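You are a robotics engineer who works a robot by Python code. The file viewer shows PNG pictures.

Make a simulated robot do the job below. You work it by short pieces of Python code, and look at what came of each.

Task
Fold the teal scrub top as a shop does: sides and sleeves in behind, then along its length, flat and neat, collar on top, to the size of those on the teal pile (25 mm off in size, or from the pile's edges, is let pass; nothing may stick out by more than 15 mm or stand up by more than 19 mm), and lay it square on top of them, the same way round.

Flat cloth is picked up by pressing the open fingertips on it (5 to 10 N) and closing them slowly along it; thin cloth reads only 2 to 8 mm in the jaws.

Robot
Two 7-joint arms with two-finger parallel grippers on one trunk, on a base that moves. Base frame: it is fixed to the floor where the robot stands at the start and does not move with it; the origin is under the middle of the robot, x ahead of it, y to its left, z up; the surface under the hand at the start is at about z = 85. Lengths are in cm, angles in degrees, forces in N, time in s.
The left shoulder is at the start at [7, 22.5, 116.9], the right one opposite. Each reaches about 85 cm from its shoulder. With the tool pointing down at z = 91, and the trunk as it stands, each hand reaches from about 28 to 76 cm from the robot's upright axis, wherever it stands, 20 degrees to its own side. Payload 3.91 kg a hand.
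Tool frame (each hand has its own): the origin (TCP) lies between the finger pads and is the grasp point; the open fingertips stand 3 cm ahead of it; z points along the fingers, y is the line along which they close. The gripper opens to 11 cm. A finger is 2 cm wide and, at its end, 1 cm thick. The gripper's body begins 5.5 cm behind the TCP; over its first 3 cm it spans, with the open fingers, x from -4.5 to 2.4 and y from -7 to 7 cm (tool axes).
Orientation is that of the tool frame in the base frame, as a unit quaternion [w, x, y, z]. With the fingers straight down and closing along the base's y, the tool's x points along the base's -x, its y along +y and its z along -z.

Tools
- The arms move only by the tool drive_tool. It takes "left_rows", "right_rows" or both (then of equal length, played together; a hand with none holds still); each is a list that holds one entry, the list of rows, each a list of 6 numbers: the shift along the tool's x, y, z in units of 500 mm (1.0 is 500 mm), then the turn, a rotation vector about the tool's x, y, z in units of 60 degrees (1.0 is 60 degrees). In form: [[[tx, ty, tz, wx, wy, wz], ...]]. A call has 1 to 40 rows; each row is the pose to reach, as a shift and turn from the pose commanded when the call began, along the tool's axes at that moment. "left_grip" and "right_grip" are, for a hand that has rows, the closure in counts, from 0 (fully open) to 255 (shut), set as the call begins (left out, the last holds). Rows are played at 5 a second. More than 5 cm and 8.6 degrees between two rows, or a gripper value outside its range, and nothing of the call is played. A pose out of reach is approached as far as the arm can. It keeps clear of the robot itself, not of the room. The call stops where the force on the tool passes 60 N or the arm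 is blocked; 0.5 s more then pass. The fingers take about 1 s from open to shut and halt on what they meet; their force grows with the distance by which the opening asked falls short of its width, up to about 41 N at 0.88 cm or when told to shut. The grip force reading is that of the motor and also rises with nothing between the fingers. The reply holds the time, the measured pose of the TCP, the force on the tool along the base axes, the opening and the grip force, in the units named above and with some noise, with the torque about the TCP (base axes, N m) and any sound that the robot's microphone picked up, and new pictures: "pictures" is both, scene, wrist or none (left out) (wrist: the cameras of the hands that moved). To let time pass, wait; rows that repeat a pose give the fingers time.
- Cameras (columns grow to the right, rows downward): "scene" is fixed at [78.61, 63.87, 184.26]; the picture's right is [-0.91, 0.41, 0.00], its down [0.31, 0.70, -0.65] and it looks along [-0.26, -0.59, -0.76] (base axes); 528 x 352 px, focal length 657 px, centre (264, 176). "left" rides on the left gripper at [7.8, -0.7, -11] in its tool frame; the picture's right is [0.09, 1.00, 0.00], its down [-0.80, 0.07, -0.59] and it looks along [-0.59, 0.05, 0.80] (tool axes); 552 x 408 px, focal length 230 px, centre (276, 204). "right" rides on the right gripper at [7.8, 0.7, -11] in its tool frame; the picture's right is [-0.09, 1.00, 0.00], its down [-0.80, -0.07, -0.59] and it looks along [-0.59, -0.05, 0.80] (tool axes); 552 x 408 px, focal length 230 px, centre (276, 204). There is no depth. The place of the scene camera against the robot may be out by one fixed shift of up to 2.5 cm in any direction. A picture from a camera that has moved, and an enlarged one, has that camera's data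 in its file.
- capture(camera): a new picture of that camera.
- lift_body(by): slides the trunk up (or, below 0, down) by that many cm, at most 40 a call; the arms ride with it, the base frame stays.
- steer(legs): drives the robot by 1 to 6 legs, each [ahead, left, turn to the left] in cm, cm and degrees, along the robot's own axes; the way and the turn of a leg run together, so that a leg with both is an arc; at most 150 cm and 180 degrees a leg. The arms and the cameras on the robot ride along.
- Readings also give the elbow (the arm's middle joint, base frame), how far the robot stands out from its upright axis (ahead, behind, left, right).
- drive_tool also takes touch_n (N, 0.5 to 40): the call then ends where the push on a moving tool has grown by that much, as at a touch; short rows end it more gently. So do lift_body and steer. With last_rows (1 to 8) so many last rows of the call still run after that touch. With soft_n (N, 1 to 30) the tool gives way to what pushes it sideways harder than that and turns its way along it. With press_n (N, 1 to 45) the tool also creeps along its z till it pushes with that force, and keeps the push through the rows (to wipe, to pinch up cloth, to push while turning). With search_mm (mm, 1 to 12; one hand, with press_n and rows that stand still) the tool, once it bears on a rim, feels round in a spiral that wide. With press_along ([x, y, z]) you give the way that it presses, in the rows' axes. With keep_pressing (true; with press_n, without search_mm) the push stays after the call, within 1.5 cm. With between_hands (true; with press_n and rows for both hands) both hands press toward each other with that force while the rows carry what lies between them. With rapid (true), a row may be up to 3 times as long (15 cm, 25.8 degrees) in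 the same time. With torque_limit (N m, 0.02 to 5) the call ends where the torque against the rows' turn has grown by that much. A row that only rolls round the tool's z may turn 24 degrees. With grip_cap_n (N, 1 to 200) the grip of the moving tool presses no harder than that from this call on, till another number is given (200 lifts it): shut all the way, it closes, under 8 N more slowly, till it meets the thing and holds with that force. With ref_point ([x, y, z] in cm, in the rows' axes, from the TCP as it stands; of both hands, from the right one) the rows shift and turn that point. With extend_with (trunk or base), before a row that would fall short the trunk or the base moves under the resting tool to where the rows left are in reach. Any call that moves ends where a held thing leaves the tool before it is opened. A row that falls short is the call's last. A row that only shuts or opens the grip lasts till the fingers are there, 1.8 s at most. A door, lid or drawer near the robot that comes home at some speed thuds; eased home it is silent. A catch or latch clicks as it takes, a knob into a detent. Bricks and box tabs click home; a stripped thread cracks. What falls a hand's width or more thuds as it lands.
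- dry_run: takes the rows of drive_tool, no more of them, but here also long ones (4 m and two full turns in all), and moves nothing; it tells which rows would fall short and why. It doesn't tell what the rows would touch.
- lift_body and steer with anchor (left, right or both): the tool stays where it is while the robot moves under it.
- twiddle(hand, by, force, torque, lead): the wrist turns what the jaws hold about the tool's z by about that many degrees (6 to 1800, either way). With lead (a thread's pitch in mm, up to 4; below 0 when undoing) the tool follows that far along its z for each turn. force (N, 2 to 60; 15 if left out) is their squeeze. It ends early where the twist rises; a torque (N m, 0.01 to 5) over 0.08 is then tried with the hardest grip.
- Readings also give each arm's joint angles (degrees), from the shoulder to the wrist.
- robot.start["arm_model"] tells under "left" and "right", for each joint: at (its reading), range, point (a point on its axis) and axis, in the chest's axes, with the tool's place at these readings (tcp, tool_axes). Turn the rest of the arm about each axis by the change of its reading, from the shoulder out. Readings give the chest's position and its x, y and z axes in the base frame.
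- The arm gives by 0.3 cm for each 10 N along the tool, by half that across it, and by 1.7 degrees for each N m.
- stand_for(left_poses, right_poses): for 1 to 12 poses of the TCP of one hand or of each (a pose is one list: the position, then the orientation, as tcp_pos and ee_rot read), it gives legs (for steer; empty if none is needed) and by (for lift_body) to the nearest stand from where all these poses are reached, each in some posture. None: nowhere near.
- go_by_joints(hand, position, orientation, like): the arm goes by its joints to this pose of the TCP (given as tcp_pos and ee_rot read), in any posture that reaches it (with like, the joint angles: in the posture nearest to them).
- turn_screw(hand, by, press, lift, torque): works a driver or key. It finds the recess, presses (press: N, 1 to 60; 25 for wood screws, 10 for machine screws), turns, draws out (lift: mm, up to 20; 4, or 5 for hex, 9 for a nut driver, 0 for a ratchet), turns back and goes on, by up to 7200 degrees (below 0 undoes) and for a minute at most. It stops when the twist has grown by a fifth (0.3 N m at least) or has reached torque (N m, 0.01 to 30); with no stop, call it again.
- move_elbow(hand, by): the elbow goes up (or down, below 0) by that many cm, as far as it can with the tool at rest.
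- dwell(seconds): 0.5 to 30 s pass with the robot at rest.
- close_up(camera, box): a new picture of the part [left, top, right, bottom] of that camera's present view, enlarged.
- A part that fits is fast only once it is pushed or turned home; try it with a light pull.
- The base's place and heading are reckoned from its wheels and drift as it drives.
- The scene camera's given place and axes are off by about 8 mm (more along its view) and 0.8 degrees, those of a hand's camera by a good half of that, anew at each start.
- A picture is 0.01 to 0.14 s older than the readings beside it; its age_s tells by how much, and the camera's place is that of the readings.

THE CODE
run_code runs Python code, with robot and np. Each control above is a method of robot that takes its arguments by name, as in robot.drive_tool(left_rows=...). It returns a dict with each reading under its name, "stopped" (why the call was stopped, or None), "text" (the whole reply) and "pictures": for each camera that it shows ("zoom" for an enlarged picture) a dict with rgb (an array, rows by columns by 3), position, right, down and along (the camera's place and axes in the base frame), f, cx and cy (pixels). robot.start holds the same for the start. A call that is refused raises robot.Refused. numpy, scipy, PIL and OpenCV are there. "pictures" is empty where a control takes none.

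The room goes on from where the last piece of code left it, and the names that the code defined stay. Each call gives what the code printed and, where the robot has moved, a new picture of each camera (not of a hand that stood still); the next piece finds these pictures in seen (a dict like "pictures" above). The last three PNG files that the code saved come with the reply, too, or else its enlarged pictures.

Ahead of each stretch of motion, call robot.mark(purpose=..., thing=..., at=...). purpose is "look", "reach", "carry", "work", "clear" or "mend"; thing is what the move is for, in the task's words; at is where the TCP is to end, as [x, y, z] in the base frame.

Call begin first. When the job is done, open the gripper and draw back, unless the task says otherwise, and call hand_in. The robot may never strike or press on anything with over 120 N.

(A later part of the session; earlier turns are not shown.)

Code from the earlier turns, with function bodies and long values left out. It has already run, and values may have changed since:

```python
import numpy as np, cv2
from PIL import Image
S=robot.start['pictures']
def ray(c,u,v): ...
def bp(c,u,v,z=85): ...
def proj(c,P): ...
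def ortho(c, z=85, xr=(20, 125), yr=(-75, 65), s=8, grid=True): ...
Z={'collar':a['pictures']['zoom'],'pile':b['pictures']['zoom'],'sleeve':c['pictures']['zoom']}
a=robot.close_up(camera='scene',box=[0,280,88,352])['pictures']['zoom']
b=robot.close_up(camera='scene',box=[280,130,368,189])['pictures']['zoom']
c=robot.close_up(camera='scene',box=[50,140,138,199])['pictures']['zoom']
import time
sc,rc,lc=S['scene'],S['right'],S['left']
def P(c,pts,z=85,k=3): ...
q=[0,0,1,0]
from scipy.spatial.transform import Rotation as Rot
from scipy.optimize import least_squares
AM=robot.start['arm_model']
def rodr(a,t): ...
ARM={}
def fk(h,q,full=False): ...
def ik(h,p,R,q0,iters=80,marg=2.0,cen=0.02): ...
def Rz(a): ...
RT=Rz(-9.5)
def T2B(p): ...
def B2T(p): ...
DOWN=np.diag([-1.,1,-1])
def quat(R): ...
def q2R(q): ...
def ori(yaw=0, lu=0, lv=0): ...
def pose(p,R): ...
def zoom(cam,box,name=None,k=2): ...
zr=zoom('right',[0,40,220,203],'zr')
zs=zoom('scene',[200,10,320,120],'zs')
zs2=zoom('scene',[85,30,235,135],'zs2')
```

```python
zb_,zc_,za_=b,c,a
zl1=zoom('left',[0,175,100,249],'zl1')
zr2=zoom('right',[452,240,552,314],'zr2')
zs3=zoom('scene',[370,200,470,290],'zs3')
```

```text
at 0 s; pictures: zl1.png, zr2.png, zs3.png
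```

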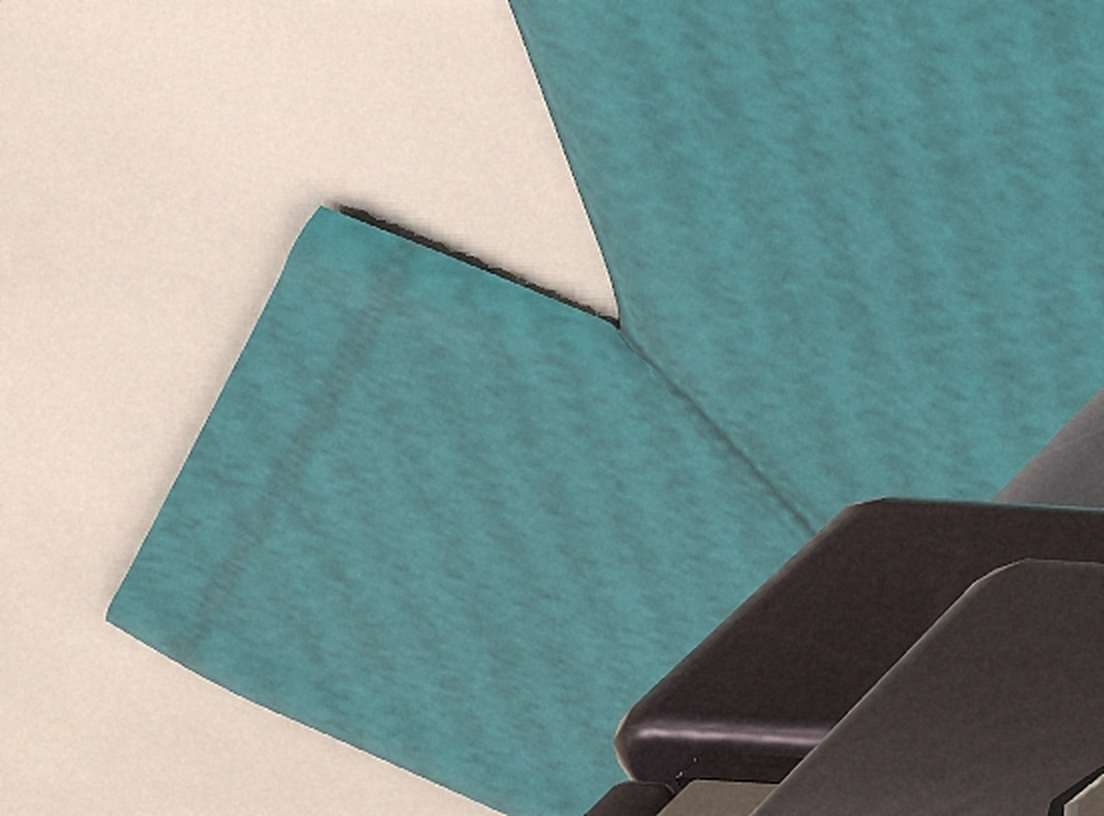

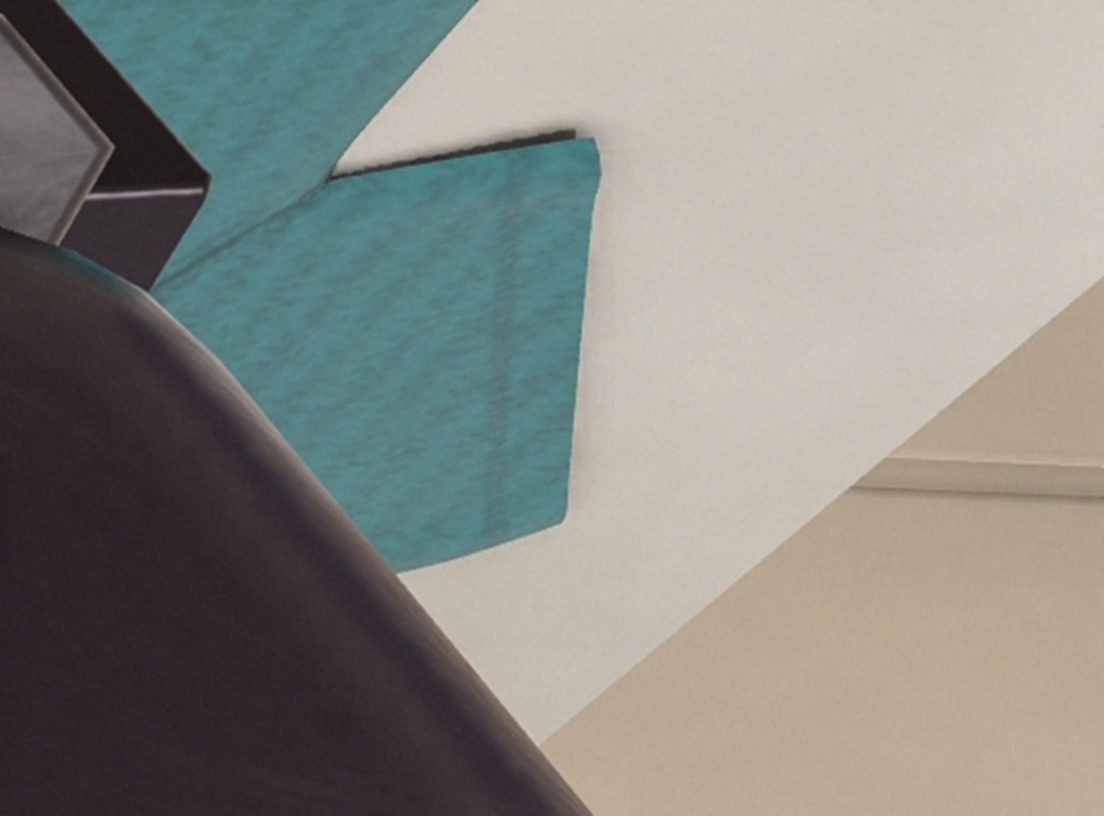

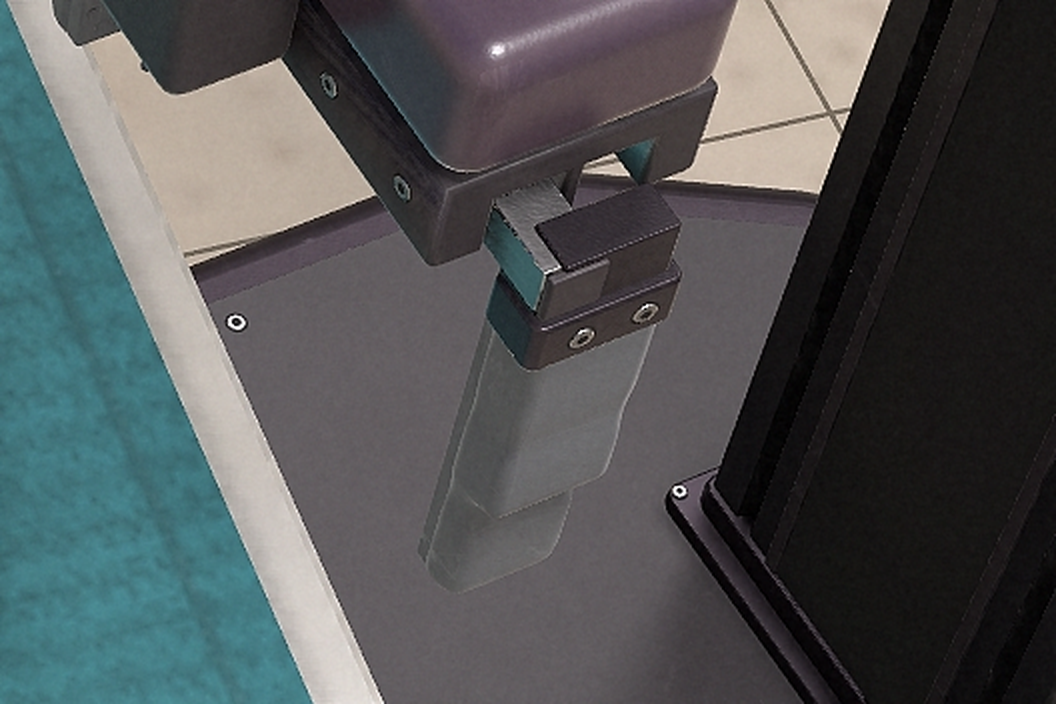

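```python
zl2=zoom('left',[320,20,470,131],'zl2')
zr3=zoom('right',[270,0,370,74],'zr3')
zr4=zoom('right',[0,200,150,311],'zr4')
```

```text
at 0 s; pictures: zl2.png, zr3.png, zr4.png
```

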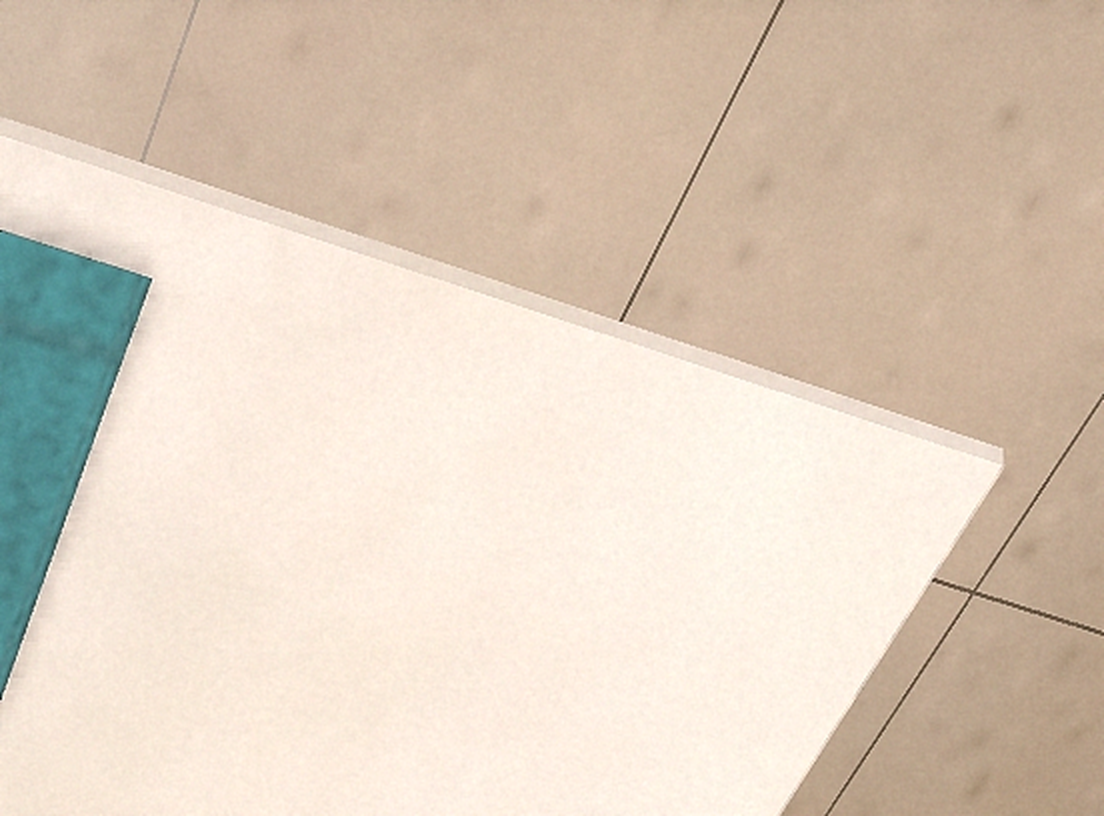

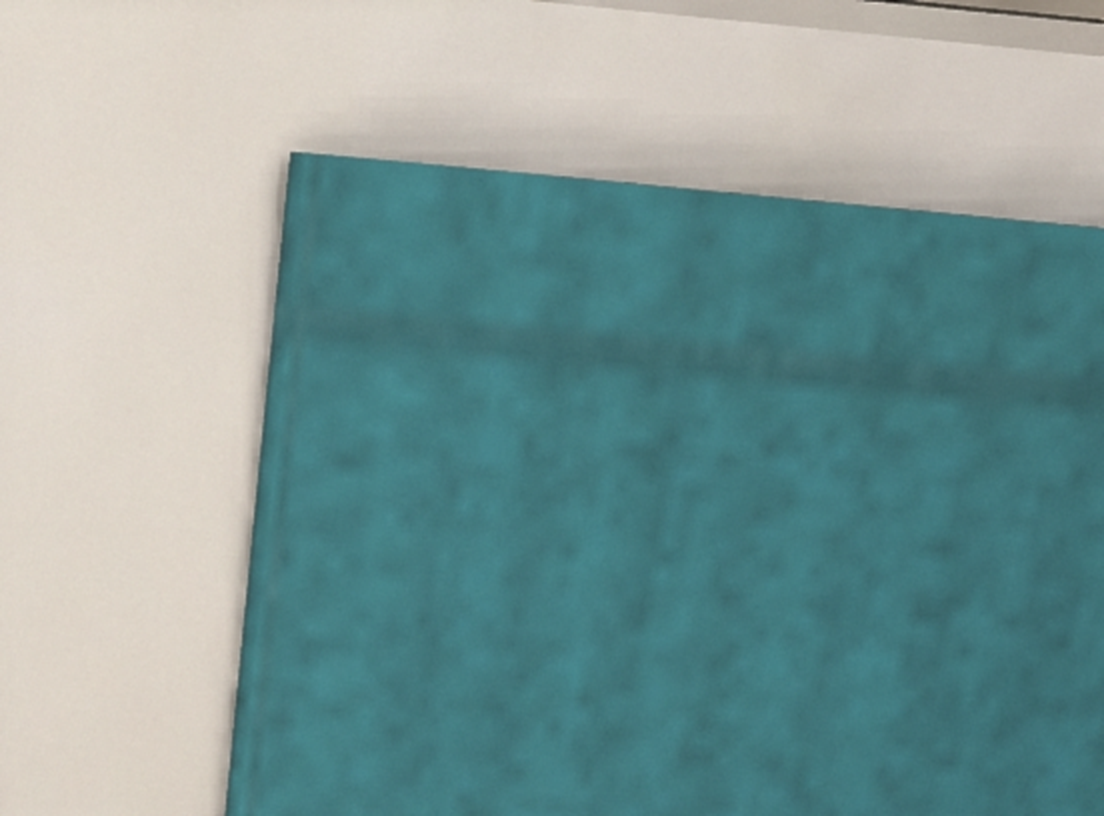

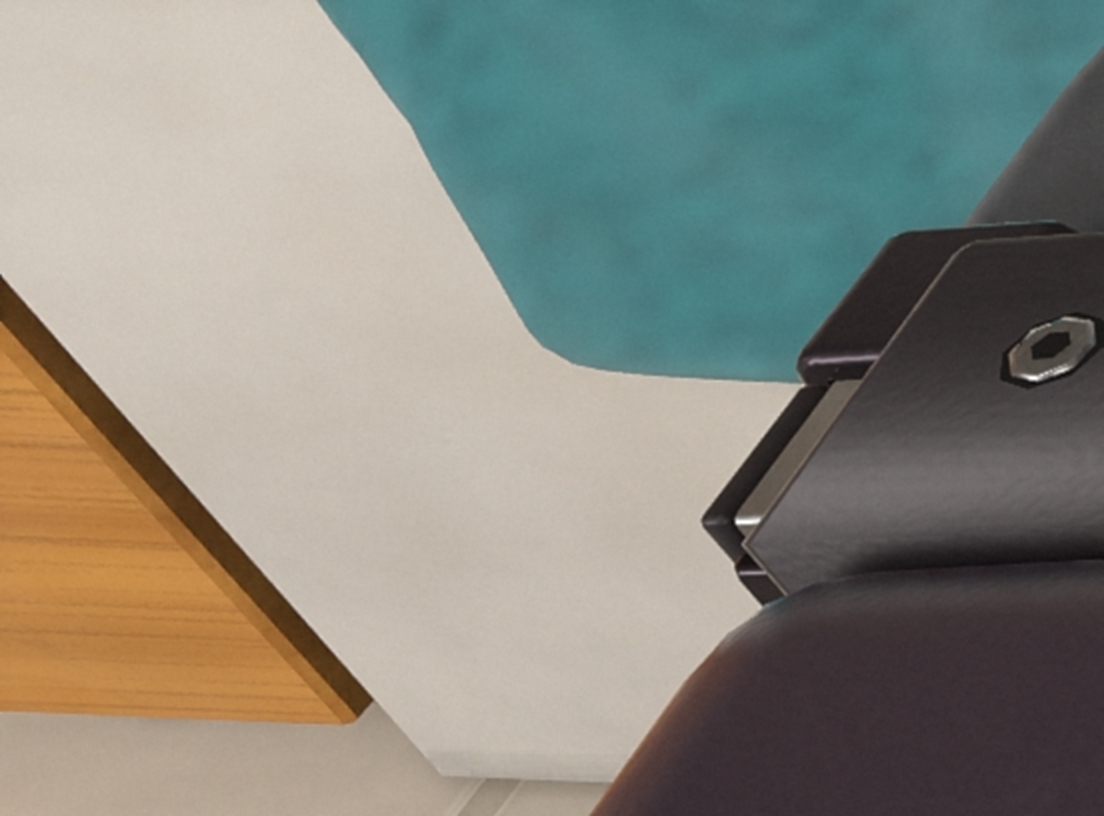

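```python
def adj(c,d,hand=False):
    # d: shift(3), rotvec(3, deg) in the camera's own axes
    A=np.array([c['right'],c['down'],c['along']]).T
    A2=A@Rot.from_rotvec(np.radians(d[3:])).as_matrix()
    o=dict(c); o['position']=c['position']+A@d[:3]; o['right'],o['down'],o['along']=A2.T
    return o
obs=[('s',zs,'ntR',474,168),('r',zr,'ntR',57,98),('s',zs,'ntL',585,425),('r',zr,'ntL',627,129),
('s',zs,'n2L',570,499),('r',zr,'n2L',723,163),
('s',zb_,'hemR',596,204),('r',zr3,'hemR',291,152),
('s',zc_,'apR',912,551),('l',zl1,'apR',620,328),('s',zc_,'clR',994,317),('l',zl1,'clR',321,206),('s',zc_,'ctR',148,110),('l',zl1,'ctR',106,618),
('r',zr2,'apL',329,180),('r',zr2,'clL',594,138),('r',zr2,'ctL',565,522),('l',zl2,'hemL',152,279),('l',zl2,'tNL',1003,456),('r',zr4,'tFR',441,775)]
names=sorted({o[2] for o in obs})
zpri={'hemR':(.3,.2),'hemL':(.3,.2),'apR':(.4,.2),'apL':(.4,.2),'clR':(.6,.3),'clL':(.6,.3),'ctR':(.4,.3),'ctL':(.4,.3),'tNL':(-.1,.1),'tFR':(0,.1)}
def tcp_pts(h,loc):
    p=np.array(robot.start[h+'_tcp_pos']); R=q2R(robot.start[h+'_ee_rot']); return p+R@np.array(loc)
fing=[(zs,tcp_pts('right',[0,6.5,3]),764,506),(zs,tcp_pts('right',[0,-5.5,3]),581,242),(zs3,tcp_pts('left',[0,6.5,3]),503,577)]
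edge=[('s',zb_,596,0),('s',zb_,910,703),('s',zs,815,402),('s',zs,945,700),('s',zs3,60,5),('s',zs3,383,702),('l',zl2,0,125),('l',zl2,1003,456),('r',zr3,700,7),('r',zr3,1100,42)]
def unpack(x):
    return {'s':x[0:6],'l':x[6:12],'r':x[12:18]},x[18],x[19],x[20],{n:x[21+3*i:24+3*i] for i,n in enumerate(names)}
def res(x):
    D,zt,th,ue,Pn=unpack(x); r=[]
    for k,c,n,u,v in obs:
        e=proj(adj(c,D[k]),Pn[n])-np.array([u,v])/2; dist=np.linalg.norm(Pn[n]-c['position']); r+=list(e*dist/c['f']/0.12)
    for c,p,u,v in fing:
        e=proj(adj(c,D['s']),p)-np.array([u,v])/2; r+=list(e*np.linalg.norm(p-c['position'])/c['f']/0.15)
    for k,c,u,v in edge:
        p=bp(adj(c,D[k]),u/2,v/2,zt-0.1); r.append(((Rz(th).T@p)[0]-ue)/0.15)
    for n,(m,s) in zpri.items(): r.append((Pn[n][2]-zt-m)/s)
    t={n:Rz(th).T@Pn[n] for n in Pn}
    mid=(t['hemL'][1]+t['hemR'][1])/2
    for n in ('ap','cl','ct','hem'):
        r.append((t[n+'L'][0]-t[n+'R'][0])/0.6); r.append(((t[n+'L'][1]+t[n+'R'][1])/2-mid)/0.5)
    r+=list(D['s'][:3]/1.6)+list(D['s'][3:]/0.6)
    for k in 'lr': r+=list(D[k][:3]/0.3)+list(D[k][3:]/0.35)
    r.append((zt-85)/0.6)
    return np.array(r)
x0=np.zeros(21+3*len(names)); x0[18:21]=85,-9.5,31.5
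for i,n in enumerate(names):
    o=[o for o in obs if o[2]==n][-1]; x0[21+3*i:24+3*i]=bp(o[1],o[3]/2,o[4]/2,85)
sol=least_squares(res,x0); D,zt,th,ue,Pn=unpack(sol.x)
print('cost',sol.cost,{k:v.round(2) for k,v in D.items()},zt,th,ue)
RT=Rz(th)
for n in names: print(n,B2T(Pn[n]).round(1))
CAL={'scene':D['s'],'left':D['l'],'right':D['r']}
def tcam(c,name,off=None):
    o=adj(c,CAL[name])
    for k in ('position','right','down','along'): o[k]=RT.T@o[k]
    return o
zh=(Pn['ntL'][2]+Pn['ntR'][2])/2
Image.fromarray(ortho(tcam(Z['pile'],'scene'),z=zh,xr=(30,85),yr=(-62,-15),s=16)).save('p.png')
Image.fromarray(ortho(tcam(sc,'scene'),z=zt+.5,xr=(25,110),yr=(-62,50),s=10)).save('q.png')
```

```text
cost 8.430484313859928 {'s': array([-0.5 , -0.12, -0.06, -0.59, -0.46,  0.24]), 'l': array([ 0.13,  0.01,  0.42, -0.  ,  0.55,  0.16]), 'r': array([-0.19,  0.21, -0.56, -0.1 ,  0.02, -0.18])} 84.57904346201187 -9.3446542904679 31.328475509095675
apL [74.3 40.9 84.9]
apR [74.5 -9.1 85. ]
clL [72.4 45.5 85.1]
clR [ 72.5 -13.7  85.2]
ctL [85.9 54.2 84.9]
ctR [ 86.  -22.2  85. ]
hemL [33.  41.  84.9]
hemR [33.  -8.9 84.8]
n2L [ 40.9 -29.5  84.6]
ntL [ 40.  -30.9  86.6]
ntR [ 40.4 -45.5  86.6]
tFR [105.  -70.9  84.6]
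tNL [31.3 61.  84.5]
at 0 s; pictures: p.png, q.png
```

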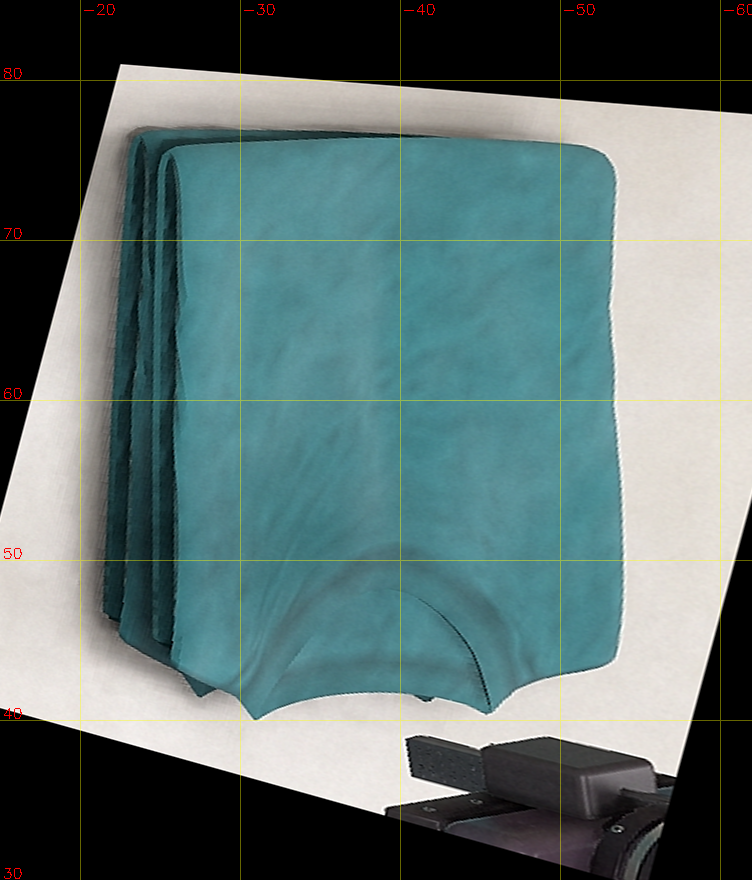

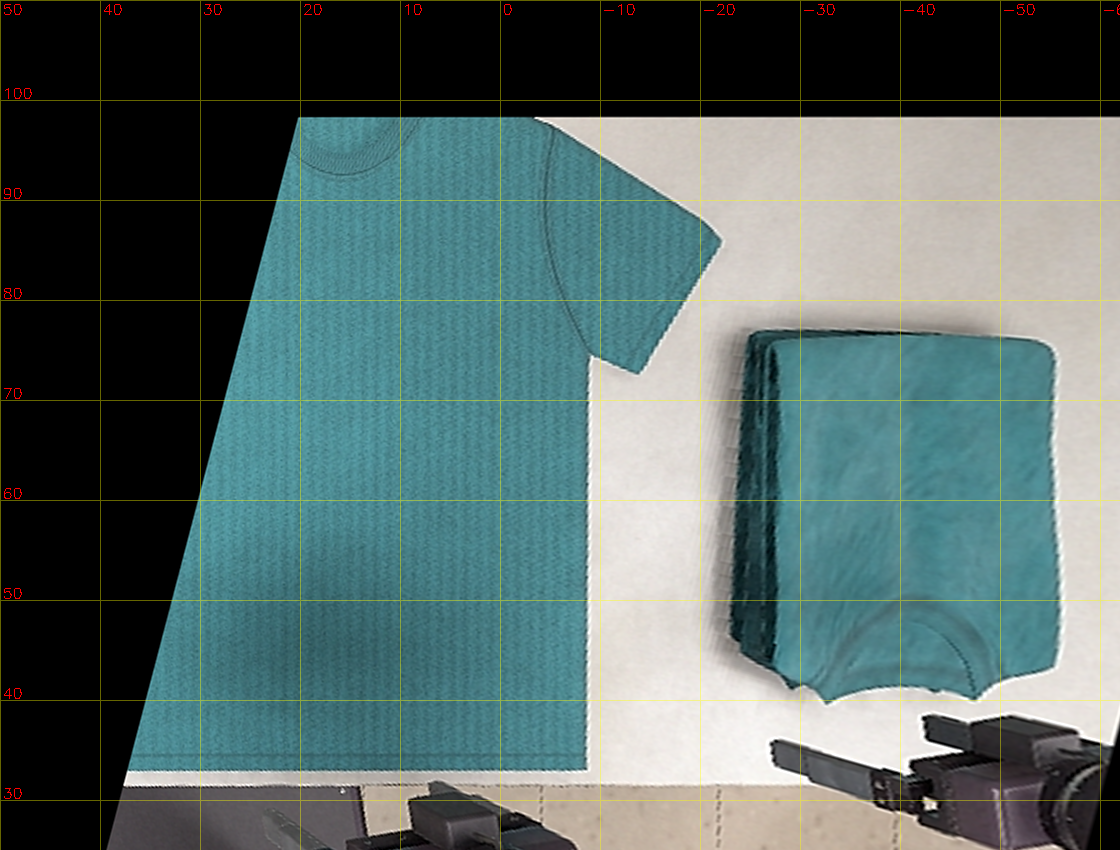

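```python
from scipy.spatial.transform import Slerp
ZT=84.8
def chest(st):
    # st=(u,v,heading,zc) in the table frame -> R,t of the chest
    R=Rz(st[2]); return R,np.array([st[0],st[1],st[3]])+R@np.array([0.6,0.05,0])
def tip2tcp(p,R,k=3.0): return np.asarray(p,float)-k*R[:,2]
def solve(h,st,p,R,q0,**kw):
    Rc,tc=chest(st); return ik(h,Rc.T@(p-tc),Rc.T@R,q0,**kw)
def interp(a,b,n):
    sl=Slerp([0,1],Rot.from_matrix([a[1],b[1]]))
    return [(a[0]+(b[0]-a[0])*t,sl(t).as_matrix()) for t in np.arange(1,n+1)/n]
def track(h,seq,q0,step=4):
    # seq of (st,tip,R)
    q=np.array(q0,float); out=[]; prev=None
    for st,p,R in seq:
        Rc,tc=chest(st); cur=(Rc.T@(tip2tcp(p,R)-tc),Rc.T@R)
        if prev is None: prev=fk(h,q)
        n=max(1,int(np.ceil(max(np.linalg.norm(cur[0]-prev[0])/step,np.degrees(Rot.from_matrix(cur[1]@prev[1].T).magnitude())/8))))
        we=0;wr=0
        for pp,RR in interp(prev,cur,n):
            q,e,r=ik(h,pp,RR,q,iters=16); we=max(we,e); wr=max(wr,r)
        out.append((q.copy(),we,wr)); prev=cur
    return out
rng=np.random.default_rng(0)
def postures(h,st,p,R,n=25):
    m=ARM[h]; L=[]
    for i in range(n):
        q,e,r=solve(h,st,tip2tcp(p,R),R,m['lo']+(m['hi']-m['lo'])*rng.uniform(.1,.9,7),iters=60)
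        if e<.1 and r<.5 and all(np.abs(q-x).max()>25 for x in L): L.append(q)
    return L
np.set_printoptions(suppress=True,linewidth=200)
t0=time.time()
for phi,ua in ((60,22),(75,20)):
  for zc in (120,130):
    A=(ua,1,phi,zc); Bs=(ua,-27,phi,zc)
    seqR=[(A,[97.5,29.5,85],ori(0,20,0)),(A,[96,38,112],ori(0,32,20)),(A,[94,48,139],ori(0,40,50)),(A,[93,24,113],ori(0,30,40)),(Bs,[93,24,113],ori(0,35,45)),(Bs,[93,-1,86],ori(0,20,40))]
    seqL=[(A,[34.5,29.5,85],ori(0,0,0)),(A,[33,38,112],ori(0,0,20)),(A,[31,48,139],ori(0,0,50)),(A,[30,24,113],ori(0,0,20)),(Bs,[30,24,113],ori(0,0,40)),(Bs,[30,-1,86],ori(0,0,25))]
    print('==',phi,ua,zc)
    for h,seq in (('right',seqR),('left',seqL)):
        for q in postures(h,*seq[0],n=14):
            o=track(h,seq,q); el=fk(h,q,True)[2][3]
            print(h,q.round(0),'elbow',el.round(0),[round(max(x[1],x[2]/5),1) for x in o])
print(time.time()-t0)
```

```text
== 60 22 120
right [ 105.    5.  142.   64.   23.   28. -118.] elbow [ 36. -26.   7.] [np.float64(0.0), np.float64(0.0), np.float64(0.0), np.float64(0.0), np.float64(0.0), np.float64(0.0)]
right [ 38.  20.   4.  62.  31. -88.  15.] elbow [ 25. -33. -21.] [np.float64(0.0), np.float64(0.0), np.float64(0.0), np.float64(0.0), np.float64(0.0), np.float64(0.0)]
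right [ 67.  -0.  56.  45.  75. -31. -57.] elbow [ 35. -24. -10.] [np.float64(0.0), np.float64(0.0), np.float64(0.0), np.float64(0.0), np.float64(0.0), np.float64(0.0)]
right [ 49.  13.  10.  49.  69. -76. -26.] elbow [ 30. -29. -17.] [np.float64(0.0), np.float64(0.0), np.float64(0.0), np.float64(0.0), np.float64(0.0), np.float64(0.0)]
left [  99.   18. -111.  124.  -70.   -2.  134.] elbow [35. 30.  4.] [np.float64(0.0), np.float64(0.0), np.float64(6.5), np.float64(6.5), np.float64(0.0), np.float64(0.8)]
== 60 22 130
right [ 39.  31.  -7.  46. -38. -68.  86.] elbow [ 24. -38. -19.] [np.float64(0.0), np.float64(0.0), np.float64(0.0), np.float64(0.0), np.float64(0.0), np.float64(0.0)]
right [ 61.  39. -61.  33. -60. -33. 129.] elbow [ 28. -40. -11.] [np.float64(0.0), np.float64(0.0), np.float64(0.0), np.float64(0.0), np.float64(0.0), np.float64(0.0)]
right [ 44.  10.  19.  43.  46. -63.  -7.] elbow [ 28. -28. -20.] [np.float64(0.0), np.float64(0.0), np.float64(0.0), np.float64(0.0), np.float64(0.0), np.float64(0.0)]
right [ 34.  22.   5.  52.  -5. -75.  50.] elbow [ 24. -34. -22.] [np.float64(0.0), np.float64(0.0), np.float64(0.0), np.float64(0.0), np.float64(0.0), np.float64(0.0)]
right [ 66.   3.  74.  34.  60. -15. -54.] elbow [ 34. -26. -12.] [np.float64(0.0), np.float64(0.0), np.float64(0.0), np.float64(1.5), np.float64(0.0), np.float64(0.0)]
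right [ 75.   3. 103.  39.  52.   6. -75.] elbow [ 35. -26.  -8.] [np.float64(0.0), np.float64(0.0), np.float64(0.0), np.float64(0.0), np.float64(0.0), np.float64(0.0)]
left [  69.   21. -101.  110.  -79.  -24.  119.] elbow [ 33.  31. -10.] [np.float64(0.0), np.float64(0.0), np.float64(5.0), np.float64(4.6), np.float64(0.2), np.float64(0.1)]
left [ -13.    5.  -34.  117.  -12. -104.  -15.] elbow [  2.  24. -30.] [np.float64(0.0), np.float64(7.5), np.float64(8.8), np.float64(24.7), np.float64(16.8), np.float64(10.2)]
left [  -3.   14.  -49.  116.   28. -105.  -36.] elbow [  6.  28. -29.] [np.float64(0.0), np.float64(36.8), np.float64(28.5), np.float64(27.7), np.float64(19.0), np.float64(11.6)]
== 75 20 120
right [ 28.  43.  28.  58. -71. -81. 103.] elbow [ 18. -44. -18.] [np.float64(0.0), np.float64(0.0), np.float64(0.0), np.float64(0.0), np.float64(0.0), np.float64(0.0)]
right [-64. 116.  28.  64. -54.   6. 167.] elbow [ 20. -49.   5.] [np.float64(0.0), np.float64(0.0), np.float64(0.0), np.float64(0.3), np.float64(0.3), np.float64(0.0)]
right [ 25.  30.  26.  70.  32. -90.   8.] elbow [ 19. -38. -22.] [np.float64(0.0), np.float64(0.0), np.float64(0.0), np.float64(0.0), np.float64(0.0), np.float64(0.0)]
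right [ 62.  15.  62.  55.  77. -36. -67.] elbow [ 32. -32. -12.] [np.float64(0.0), np.float64(0.0), np.float64(0.0), np.float64(0.0), np.float64(0.0), np.float64(0.0)]
right [ -59.  143.  -23.   72.   -9.   25. -153.] elbow [ 28. -41.  11.] [np.float64(0.0), np.float64(0.0), np.float64(0.0), np.float64(0.0), np.float64(0.0), np.float64(0.0)]
right [ 22.  32.  36.  70. -28. -90.  59.] elbow [ 18. -39. -22.] [np.float64(0.0), np.float64(0.0), np.float64(0.0), np.float64(0.0), np.float64(0.0), np.float64(0.0)]
right [ 66.  72. -70.  57. -73. -21. 146.] elbow [ 17. -51.  -4.] [np.float64(0.0), np.float64(0.0), np.float64(0.0), np.float64(0.8), np.float64(0.3), np.float64(0.0)]
left [  97.   -1. -107.  107.  -72.    2.  123.] elbow [36. 20.  3.] [np.float64(0.0), np.float64(0.0), np.float64(2.3), np.float64(2.3), np.float64(0.0), np.float64(0.5)]
== 75 20 130
right [ 26.  23.  32.  58.  29. -74.   8.] elbow [ 20. -35. -24.] [np.float64(0.0), np.float64(0.0), np.float64(0.0), np.float64(0.0), np.float64(0.0), np.float64(0.0)]
right [ 18.  35.  27.  58. -29. -74.  68.] elbow [ 16. -41. -22.] [np.float64(0.0), np.float64(0.0), np.float64(0.0), np.float64(0.0), np.float64(0.0), np.float64(0.0)]
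right [  71.   65. -101.   49.  -54.   -6.  153.] elbow [ 20. -49.  -5.] [np.float64(0.0), np.float64(0.0), np.float64(0.0), np.float64(0.0), np.float64(0.0), np.float64(0.0)]
right [ 55.  15.  71.  46.  61. -33. -54.] elbow [ 30. -32. -16.] [np.float64(0.0), np.float64(0.0), np.float64(0.0), np.float64(0.0), np.float64(0.0), np.float64(0.0)]
right [ 69.  16.  96.  49.  56. -10. -74.] elbow [ 33. -32. -10.] [np.float64(0.0), np.float64(0.0), np.float64(0.0), np.float64(0.0), np.float64(0.0), np.float64(0.0)]
left [  80.   -2. -112.   96.  -70.  -12.  113.] elbow [36. 20. -6.] [np.float64(0.0), np.float64(0.0), np.float64(0.0), np.float64(0.0), np.float64(0.0), np.float64(0.2)]
left [  -6.  -14.  -31.   99.  -55. -109.   10.] elbow [  5.  14. -29.] [np.float64(0.0), np.float64(25.6), np.float64(34.0), np.float64(32.6), np.float64(22.1), np.float64(7.2)]
3.4769351482391357
at 0 s; pictures: none, as the robot has not moved
```

```python
def margin(h,q):
    m=ARM[h]; return float(np.minimum(q-m['lo'],m['hi']-q).min())
def best(h,st,p,R,q0):
    q=np.array(q0,float)
    for k in range(3): q,e,r=solve(h,st,tip2tcp(p,R),R,q,iters=60,cen=0.05)
    return q,e,r
for phi,ua in ((60,22),(75,20),(85,19)):
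  for zc in (118,128):
    print('==',phi,ua,zc)
    for p in ([34.5,27,85],[34.5,35,85],[31,47,139],[30,24,113],[30,50,113],[30,25,86]):
        s=''
        for lu,lv in ((0,0),(20,0),(40,0),(0,20),(20,20),(40,20),(0,40),(20,40),(40,40)):
            q,e,r=best('left',(ua,0,phi,zc),np.array(p,float),ori(0,lu,lv),[90,10,-107,107,-65,0,123])
            s+=f' ({lu},{lv}):'+(f'{margin("left",q):3.0f}' if e<.1 and r<.5 else '  x')
        print(p,s)
```

```text
== 60 22 118
[34.5, 27, 85]  (0,0): 16 (20,0):  5 (40,0):  x (0,20): 10 (20,20):  x (40,20):  x (0,40):  x (20,40):  x (40,40):  2
[34.5, 35, 85]  (0,0): 15 (20,0): 13 (40,0):  6 (0,20): 12 (20,20):  7 (40,20):  2 (0,40):  x (20,40):  x (40,40):  2
[31, 47, 139]  (0,0):  x (20,0):  x (40,0):  x (0,20):  x (20,20):  x (40,20):  2 (0,40):  x (20,40):  x (40,40):  2
[30, 24, 113]  (0,0): 10 (20,0):  x (40,0):  x (0,20):  7 (20,20):  x (40,20):  x (0,40):  x (20,40):  x (40,40):  x
[30, 50, 113]  (0,0):  5 (20,0):  6 (40,0): 13 (0,20):  4 (20,20):  5 (40,20): 14 (0,40):  3 (20,40):  4 (40,40):  3
[30, 25, 86]  (0,0):  7 (20,0):  x (40,0):  x (0,20):  x (20,20):  x (40,20):  x (0,40):  x (20,40):  x (40,40):  x
== 60 22 128
[34.5, 27, 85]  (0,0): 15 (20,0): 16 (40,0): 13 (0,20):  6 (20,20):  6 (40,20): 13 (0,40):  x (20,40):  x (40,40):  7
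[34.5, 35, 85]  (0,0): 16 (20,0): 23 (40,0): 20 (0,20):  9 (20,20): 19 (40,20): 16 (0,40):  x (20,40):  x (40,40):  x
[31, 47, 139]  (0,0):  x (20,0):  x (40,0):  5 (0,20):  x (20,20):  x (40,20):  4 (0,40):  x (20,40):  x (40,40):  4
[30, 24, 113]  (0,0):  4 (20,0):  x (40,0):  x (0,20):  x (20,20):  x (40,20):  x (0,40):  x (20,40):  x (40,40):  x
[30, 50, 113]  (0,0):  8 (20,0): 10 (40,0): 21 (0,20):  7 (20,20):  9 (40,20):  9 (0,40):  7 (20,40):  4 (40,40):  x
[30, 25, 86]  (0,0): 15 (20,0):  8 (40,0):  7 (0,20):  6 (20,20):  2 (40,20):  x (0,40):  x (20,40):  7 (40,40):  7
== 75 20 118
[34.5, 27, 85]  (0,0): 17 (20,0): 19 (40,0): 10 (0,20):  4 (20,20): 13 (40,20):  6 (0,40):  x (20,40):  x (40,40):  9
[34.5, 35, 85]  (0,0): 17 (20,0): 24 (40,0): 20 (0,20): 12 (20,20): 19 (40,20): 13 (0,40):  x (20,40):  5 (40,40):  5
[31, 47, 139]  (0,0):  x (20,0):  3 (40,0): 16 (0,20):  x (20,20):  2 (40,20): 13 (0,40):  x (20,40):  5 (40,40): 13
[30, 24, 113]  (0,0): 14 (20,0): 12 (40,0):  x (0,20): 10 (20,20):  7 (40,20):  x (0,40):  3 (20,40):  3 (40,40):  x
[30, 50, 113]  (0,0): 12 (20,0): 15 (40,0): 23 (0,20): 10 (20,20): 15 (40,20): 25 (0,40):  9 (20,40): 14 (40,40): 16
[30, 25, 86]  (0,0): 18 (20,0):  8 (40,0):  x (0,20):  6 (20,20):  5 (40,20):  x (0,40):  x (20,40):  x (40,40):  2
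== 75 20 128
[34.5, 27, 85]  (0,0): 15 (20,0): 28 (40,0): 23 (0,20):  5 (20,20): 15 (40,20): 20 (0,40):  x (20,40): 23 (40,40):  x
[34.5, 35, 85]  (0,0): 16 (20,0): 31 (40,0): 31 (0,20):  9 (20,20): 29 (40,20): 26 (0,40):  x (20,40): 30 (40,40): 28
[31, 47, 139]  (0,0):  x (20,0): 14 (40,0): 17 (0,20):  4 (20,20): 10 (40,20): 17 (0,40):  3 (20,40):  8 (40,40): 17
[30, 24, 113]  (0,0): 18 (20,0):  4 (40,0):  x (0,20): 14 (20,20):  x (40,20):  x (0,40):  6 (20,40):  x (40,40):  x
[30, 50, 113]  (0,0): 13 (20,0): 18 (40,0): 29 (0,20): 13 (20,20): 18 (40,20): 23 (0,40): 11 (20,40): 16 (40,40): 13
[30, 25, 86]  (0,0): 15 (20,0): 19 (40,0): 15 (0,20):  5 (20,20): 10 (40,20): 13 (0,40):  x (20,40): 17 (40,40):  2
== 85 19 118
[34.5, 27, 85]  (0,0):  8 (20,0): 23 (40,0): 18 (0,20):  x (20,20): 14 (40,20): 14 (0,40):  x (20,40):  x (40,40): 14
[34.5, 35, 85]  (0,0): 12 (20,0): 25 (40,0): 29 (0,20):  4 (20,20): 21 (40,20): 21 (0,40):  x (20,40):  7 (40,40): 19
[31, 47, 139]  (0,0):  x (20,0): 11 (40,0): 20 (0,20):  x (20,20):  5 (40,20): 18 (0,40):  x (20,40): 10 (40,40): 18
[30, 24, 113]  (0,0): 16 (20,0): 20 (40,0):  5 (0,20): 12 (20,20): 13 (40,20):  x (0,40):  3 (20,40):  8 (40,40):  x
[30, 50, 113]  (0,0):  8 (20,0): 19 (40,0): 26 (0,20): 12 (20,20): 19 (40,20): 29 (0,40): 11 (20,40): 18 (40,40): 25
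[30, 25, 86]  (0,0): 14 (20,0): 17 (40,0):  9 (0,20):  x (20,20): 12 (40,20):  4 (0,40):  x (20,40):  x (40,40):  6
== 85 19 128
[34.5, 27, 85]  (0,0):  8 (20,0): 27 (40,0): 30 (0,20):  x (20,20): 19 (40,20): 26 (0,40):  x (20,40): 26 (40,40):  x
[34.5, 35, 85]  (0,0): 11 (20,0): 30 (40,0): 40 (0,20):  6 (20,20): 30 (40,20): 33 (0,40):  x (20,40): 26 (40,40): 33
[31, 47, 139]  (0,0):  x (20,0): 17 (40,0): 22 (0,20):  4 (20,20): 14 (40,20): 21 (0,40):  6 (20,40): 13 (40,40): 22
[30, 24, 113]  (0,0): 19 (20,0): 12 (40,0):  x (0,20): 14 (20,20):  6 (40,20):  x (0,40):  2 (20,40):  4 (40,40):  x
[30, 50, 113]  (0,0): 14 (20,0): 21 (40,0): 31 (0,20): 14 (20,20): 21 (40,20): 33 (0,40): 12 (20,40): 21 (40,40): 23
[30, 25, 86]  (0,0): 14 (20,0): 27 (40,0): 21 (0,20):  x (20,20): 16 (40,20): 18 (0,40):  x (20,40): 24 (40,40):  x
at 0 s; pictures: none, as the robot has not moved
```

```python
from scipy.interpolate import PchipInterpolator
RT0=RT.copy(); tT=np.zeros(3)
_sc=tcam(sc,'scene')
def T2B(p): return RT@np.asarray(p,float)+tT
def B2T(p): return RT.T@(np.asarray(p,float)-tT)
def tcam(c,name):
    o=adj(c,CAL[name])
    if name=='scene':
        for k in ('position','right','down','along'): o[k]=_sc[k]
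        return o
    o['position']=B2T(o['position'])
    for k in ('right','down','along'): o[k]=RT.T@o[k]
    return o
ST=dict(robot.start)
def upd(r,show=True):
    for k,v in r.items():
        if k not in('pictures',): ST[k]=v
    if show: report(r)
    return r
def cur(h):
    R=RT.T@q2R(ST[h+'_ee_rot']); return B2T(ST[h+'_tcp_pos'])+3*R[:,2],R
def stance():
    x,y,a=ST['robot x, y, heading']; p=B2T([x,y,0]); return (p[0],p[1],a-np.degrees(np.arctan2(RT[1,0],RT[0,0])),ST['chest position'][2])
def report(r=None):
    if r is not None: print('t',r.get('t'),'stopped:',r.get('stopped'))
    for h in ('left','right'):
        p,R=cur(h); print(' ',h,'tip',p.round(2),'z',R[:,2].round(2),'y',R[:,1].round(2),'F',(RT.T@np.array(ST[h+'_wrist_force'])).round(1),'gap',ST[h+'_finger_gap'],ST[h+'_finger_force'],'q',np.round(ST[h+'_joint angles']).astype(int).tolist())
    print('  stance',np.round(stance(),1))
def mark(purpose,thing,tip,R=None):
    p=np.asarray(tip,float)-(3*R[:,2] if R is not None else np.array([0,0,-3.]))
    robot.mark(purpose=purpose,thing=thing,at=[round(float(a),1) for a in T2B(p)])
def leg_to(u,v,phi,frm=None):
    s=frm or stance(); d=Rz(s[2]).T@np.array([u-s[0],v-s[1],0]); return [float(d[0]),float(d[1]),float(phi-s[2])]
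report()
mark('reach','teal scrub top',[97.5,29.5,85])
r=upd(robot.lift_body(by=10))
r=upd(robot.steer(legs=[[0,0,66]]))
print(r['text'])
```

```text
left tip [ 39.97  31.98 113.07] z [-0. -0. -1.] y [-0.16  0.99  0.  ] F [0. 0. 0.] gap 11.0 0.0 q [-20, 146, 40, 101, -83, 51, 135]
  right tip [ 43.15 -10.47 107.35] z [-0. -0. -1.] y [-0.16  0.99 -0.  ] F [0. 0. 0.] gap 11.0 0.0 q [152, 36, -126, 116, -75, 45, 160]
  stance [ -0.2  -0.1   9.3 116.8]
t 1.8 stopped: None
  left tip [ 40.04  31.99 123.01] z [-0. -0. -1.] y [-0.16  0.99  0.  ] F [-0.7  0.6  0.2] gap 11.0 0.1 q [-20, 146, 40, 101, -83, 51, 135]
  right tip [ 43.23 -10.49 117.22] z [-0. -0. -1.] y [-0.16  0.99 -0.  ] F [-1.1  0.6  0.3] gap 11.0 0.0 q [152, 36, -127, 116, -75, 45, 160]
  stance [ -0.2  -0.1   9.3 126.8]
t 5.2 stopped: None
  left tip [-11.9   49.77 123.1 ] z [-0. -0. -1.] y [-0.96  0.27 -0.  ] F [-0.7 -1.2 -0.2] gap 11.0 0.1 q [-20, 146, 40, 101, -83, 51, 135]
  right tip [ 27.88  34.63 117.33] z [-0. -0. -1.] y [-0.96  0.28 -0.  ] F [-0.3 -1.6  0.3] gap 11.0 0.0 q [152, 36, -126, 116, -75, 45, 160]
  stance [ -0.1  -0.5  74.2 126.8]
t: 5.2
left_tcp_pos: [-3.66, 51.05, 126.1]
left_ee_rot: [-0.001, -0.536, 0.844, -0.001]
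left_wrist_force: [-0.9, -1.1, -0.2]
left_torque: [0.19, -0.07, 0.1]
left_finger_gap: 11.0
left_finger_force: 0.1
left_joint angles: [-20.1, 146.3, 40.4, 100.9, -83.2, 51.4, 134.8]
left_elbow: [-27.1, 31.8, 150.4]
right_tcp_pos: [33.13, 29.65, 120.33]
right_ee_rot: [-0.001, -0.534, 0.845, -0.001]
right_wrist_force: [-0.6, -1.5, 0.3]
right_torque: [0.23, -0.04, 0.01]
right_finger_gap: 11.0
right_finger_force: 0.0
right_joint angles: [152.4, 36.3, -126.5, 115.9, -75.2, 44.9, 159.6]
right_elbow: [43.7, 1.3, 148.6]
trunk travel left (down, up): [-76.4, 17.6]
robot x, y, heading: [-0.2, -0.43, 64.9]
stands out: [50.0, 26.0, 46.0, 47.0]
chest position: [0.21, 0.39, 126.83]
chest axes: [[0.425, 0.9052, -0.0035], [-0.9052, 0.425, 0.0001], [0.0016, 0.0031, 1.0]]
at 5 s; pictures: scene, right, left
```

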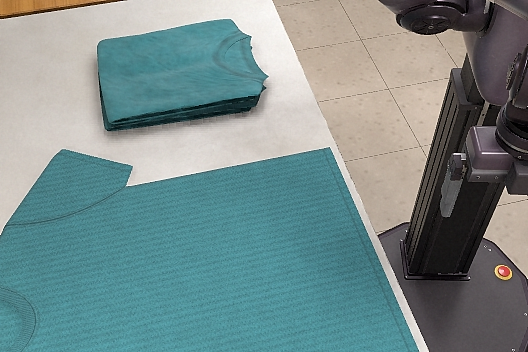

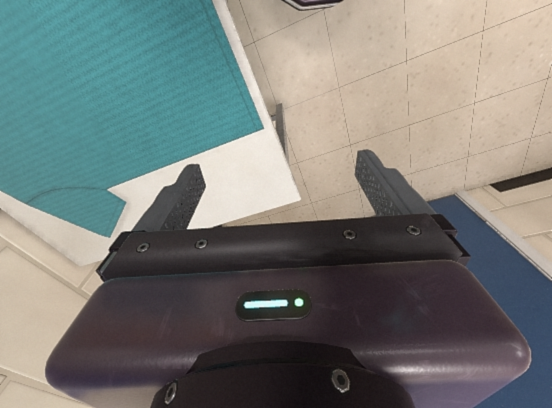

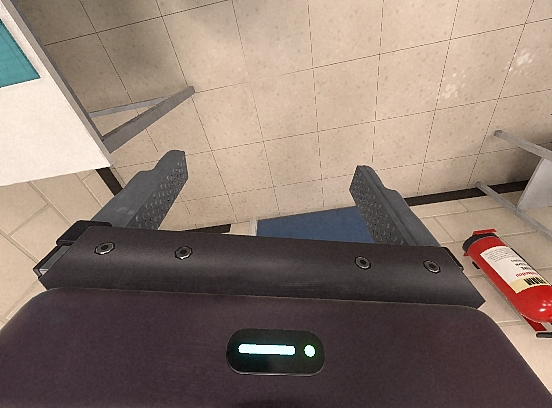

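```python
V1={k:seen[k] for k in seen}
L=tcam(seen['left'],'left'); print('leg foot',bp(L,192,89,0).round(1),'table corner',bp(L,110,166,ZT-.2).round(1),'hemL',bp(L,40,77,ZT).round(1))
Rr=tcam(seen['right'],'right'); print('corner',bp(Rr,301,199,ZT-.2).round(1),'hemL',bp(Rr,264,128,ZT).round(1),'ct',bp(Rr,113,236,ZT).round(1), 'base front',bp(Rr,320,9,27).round(1))
Sc=tcam(seen['scene'],'scene')
for n,(u,v) in dict(colRfront=(405,277),colLfront=(470,279),colRback=(401,242)).items(): print(n,bp(Sc,u,v,27.5).round(1))
lg=leg_to(19,0,76); print(lg)
r=upd(robot.steer(legs=[lg]))
```

```text
leg foot [34.  57.6  0. ] table corner [31.5 60.8 84.6] hemL [33.2 40.6 84.8]
corner [31.3 60.5 84.6] hemL [33.  40.7 84.8] ct [84.8 53.5 84.8] base front [ 8.4 26.  27. ]
colRfront [ 8.  -6.3 27.5]
colLfront [-8.9 -1.1 27.5]
colRback [  4.7 -17.3  27.5]
[5.633309141754173, -18.28487623736671, 1.7553457095320937]
t 7.3 stopped: None
  left tip [  5.84  50.06 123.11] z [-0. -0. -1.] y [-0.97  0.24  0.  ] F [-2.1 -1.7 -0.7] gap 11.0 0.1 q [-20, 146, 40, 101, -83, 51, 135]
  right tip [ 46.05  36.13 117.3 ] z [-0. -0. -1.] y [-0.97  0.25  0.  ] F [-0.2 -1.1 -0.5] gap 11.0 0.0 q [152, 36, -126, 116, -75, 45, 160]
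  stance [ 19.3   0.9  75.8 126.8]
at 7 s; pictures: scene, right, left
```

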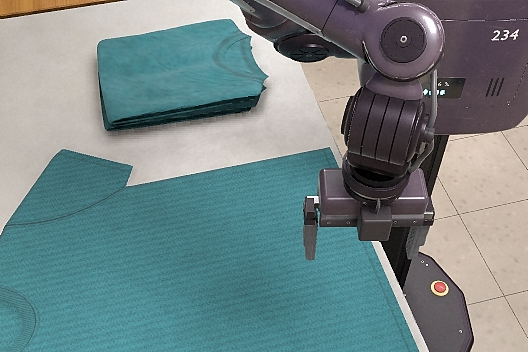

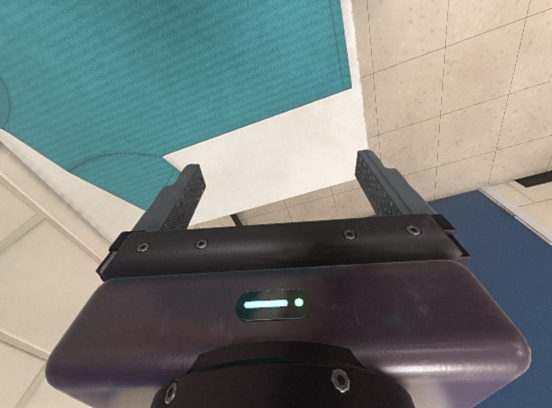

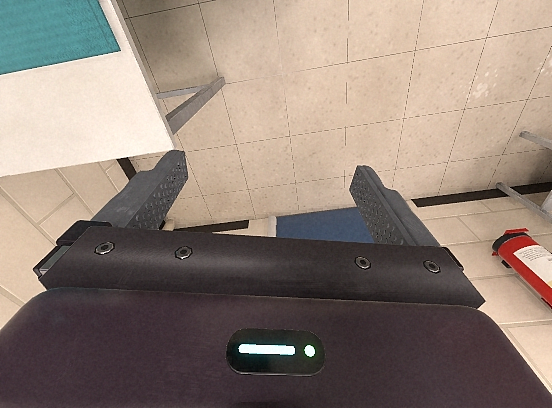

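```python
V2={k:seen[k] for k in seen}
L=tcam(seen['left'],'left'); print('table corner',bp(L,176,149,ZT-.2).round(1),'hemL',bp(L,120.5,51,ZT).round(1))
Rr=tcam(seen['right'],'right'); print('hemL',bp(Rr,351.5,88,ZT).round(1),'ap',bp(Rr,163,156,ZT).round(1),'sh',bp(Rr,75,173,ZT).round(1))
Image.fromarray(ortho(Rr,z=ZT+.3,xr=(25,112),yr=(-10,65),s=11)).save('p.png')
def path(start,wps,n,ease=True):
    # start,(tip,R); wps list of (tip,R); smooth curve through them, n rows
    pts=[start]+list(wps); Pp=np.array([np.asarray(p[0],float) for p in pts]); Rs=Rot.from_matrix([p[1] for p in pts])
    return Pp,Rs
def plan(W,speed=3.0,rot=6.0,n=None,start=None,ease=True,hold=0):
    # W: hand -> list of (tip,R), all of one length; common timing
    hs=list(W); D={}; seg=None
    for h in hs:
        Pp,Rs=path((start or {}).get(h) or cur(h),W[h],0); D[h]=(Pp,Rs)
        d=np.maximum(np.linalg.norm(np.diff(Pp,axis=0),axis=1)/speed,np.degrees((Rs[1:]*Rs[:-1].inv()).magnitude())/rot)
        seg=d if seg is None else np.maximum(seg,d)
    seg=np.maximum(seg,1e-3); s=np.r_[0,np.cumsum(seg)]
    if n is None: n=max(2,int(np.ceil(s[-1]+(2 if ease else 0))))
    t=np.arange(1,n+1)/n
    if ease and n>4:
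        w=np.minimum(1,np.minimum((np.arange(n)+.7)/2.2,(n-np.arange(n)-.3)/2.2)); t=np.cumsum(w)/w.sum()
    t=np.clip(t*s[-1],0,s[-1]); out={}
    for h in hs:
        Pp,Rs=D[h]; pp=PchipInterpolator(s,Pp)(t); rr=Slerp(s,Rs)(t).as_matrix()
        out[h]=list(zip(pp,rr))+[(pp[-1],rr[-1])]*hold
    return out
def rows_of(h,poses,frm=None):
    p0,R0=frm or cur(h); t0=p0-3*R0[:,2]; rows=[]
    for p,R in poses:
        rows.append([float(a) for a in np.r_[R0.T@(p-3*R[:,2]-t0)/50,np.degrees(Rot.from_matrix(R0.T@R).as_rotvec())/60]])
    return [rows]
def dry(PL):
    r=robot.dry_run(**{h+'_rows':rows_of(h,PL[h]) for h in PL}); print(r['text']); return r
def drive(PL,grip={},show=True,**kw):
    a={h+'_rows':rows_of(h,PL[h]) for h in PL}
    for h,g in grip.items(): a[h+'_grip']=int(g)
    return upd(robot.drive_tool(**a,**kw),show)
def cnt(gap): return int(round(255*(1-gap/11)))
hovR=(np.array([94,29.5,97.]),ori(0,18,0)); hovL=(np.array([34.5,29.5,95.]),ori(0,15,0))
dry(plan({'right':[hovR],'left':[hovL]}))
for h,hv in (('right',hovR),('left',hovL)):
    for q in postures(h,stance(),*hv,n=30): print(h,q.round(0),margin(h,q).__round__(0),fk(h,q,True)[2][3].round(0))
```

```text
table corner [30.9 60.7 84.6] hemL [33.1 40.7 84.8]
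hemL [33.1 40.7 84.8] ap [74.2 40.7 84.8] sh [96.  37.6 84.8]
left hand would fall short: row 13, 14, 15, 16, 17, 18, 19, 20 (row 13: joint 1, 2 at its end (1 is at the shoulder); short by 1.3 cm and 2.0 degrees; another posture of the arm reaches the last pose; with extend_with the robot looks for a place from which the rows are in reach)
right hand would fall short: row 10, 11, 12, 13, 14, 15 (row 10: joint 3, 5 at its end (1 is at the shoulder); short by 2.8 cm and 4.0 degrees; another posture of the arm reaches the last pose; with extend_with the robot looks for a place from which the rows are in reach)
right [  35.   29.   49.   70.  -71. -107.   88.] 8.0 [ 22. -38. -20.]
right [  22.   35.   20.   77.   43. -103.    3.] 12.0 [ 18. -40. -22.]
right [  22.   30.   33.   82.    0. -102.   34.] 13.0 [ 18. -38. -23.]
right [ -42.  135.  -15.   79.  -31.   24. -169.] 3.0 [ 22. -44.  14.]
right [ 85.   9.  88.  69.  73.  -6. -90.] 11.0 [ 36. -29.  -2.]
right [  96.   77. -101.   67.  -78.  -13.  155.] 6.0 [ 15. -51.   1.]
right [-61. 106.  46.  69. -72.  -4. 160.] 5.0 [ 16. -51.   4.]
right [ 117.   17.  127.   79.   31.   24. -123.] 20.0 [ 32. -33.  12.]
right [ 128.   27.  143.   82.    5.   28. -142.] 4.0 [ 28. -37.  15.]
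left [  -3.   -6.  -46.  123.    3. -112.  -33.] 3.0 [  6.  18. -30.]
left [ 134.   -8. -131.  123.  -20.    5.  139.] 15.0 [29. 17. 20.]
left [  93.   12. -100.  119.  -68.   -9.  119.] 16.0 [36. 27.  1.]
at 7 s; pictures: scene, p.png
```

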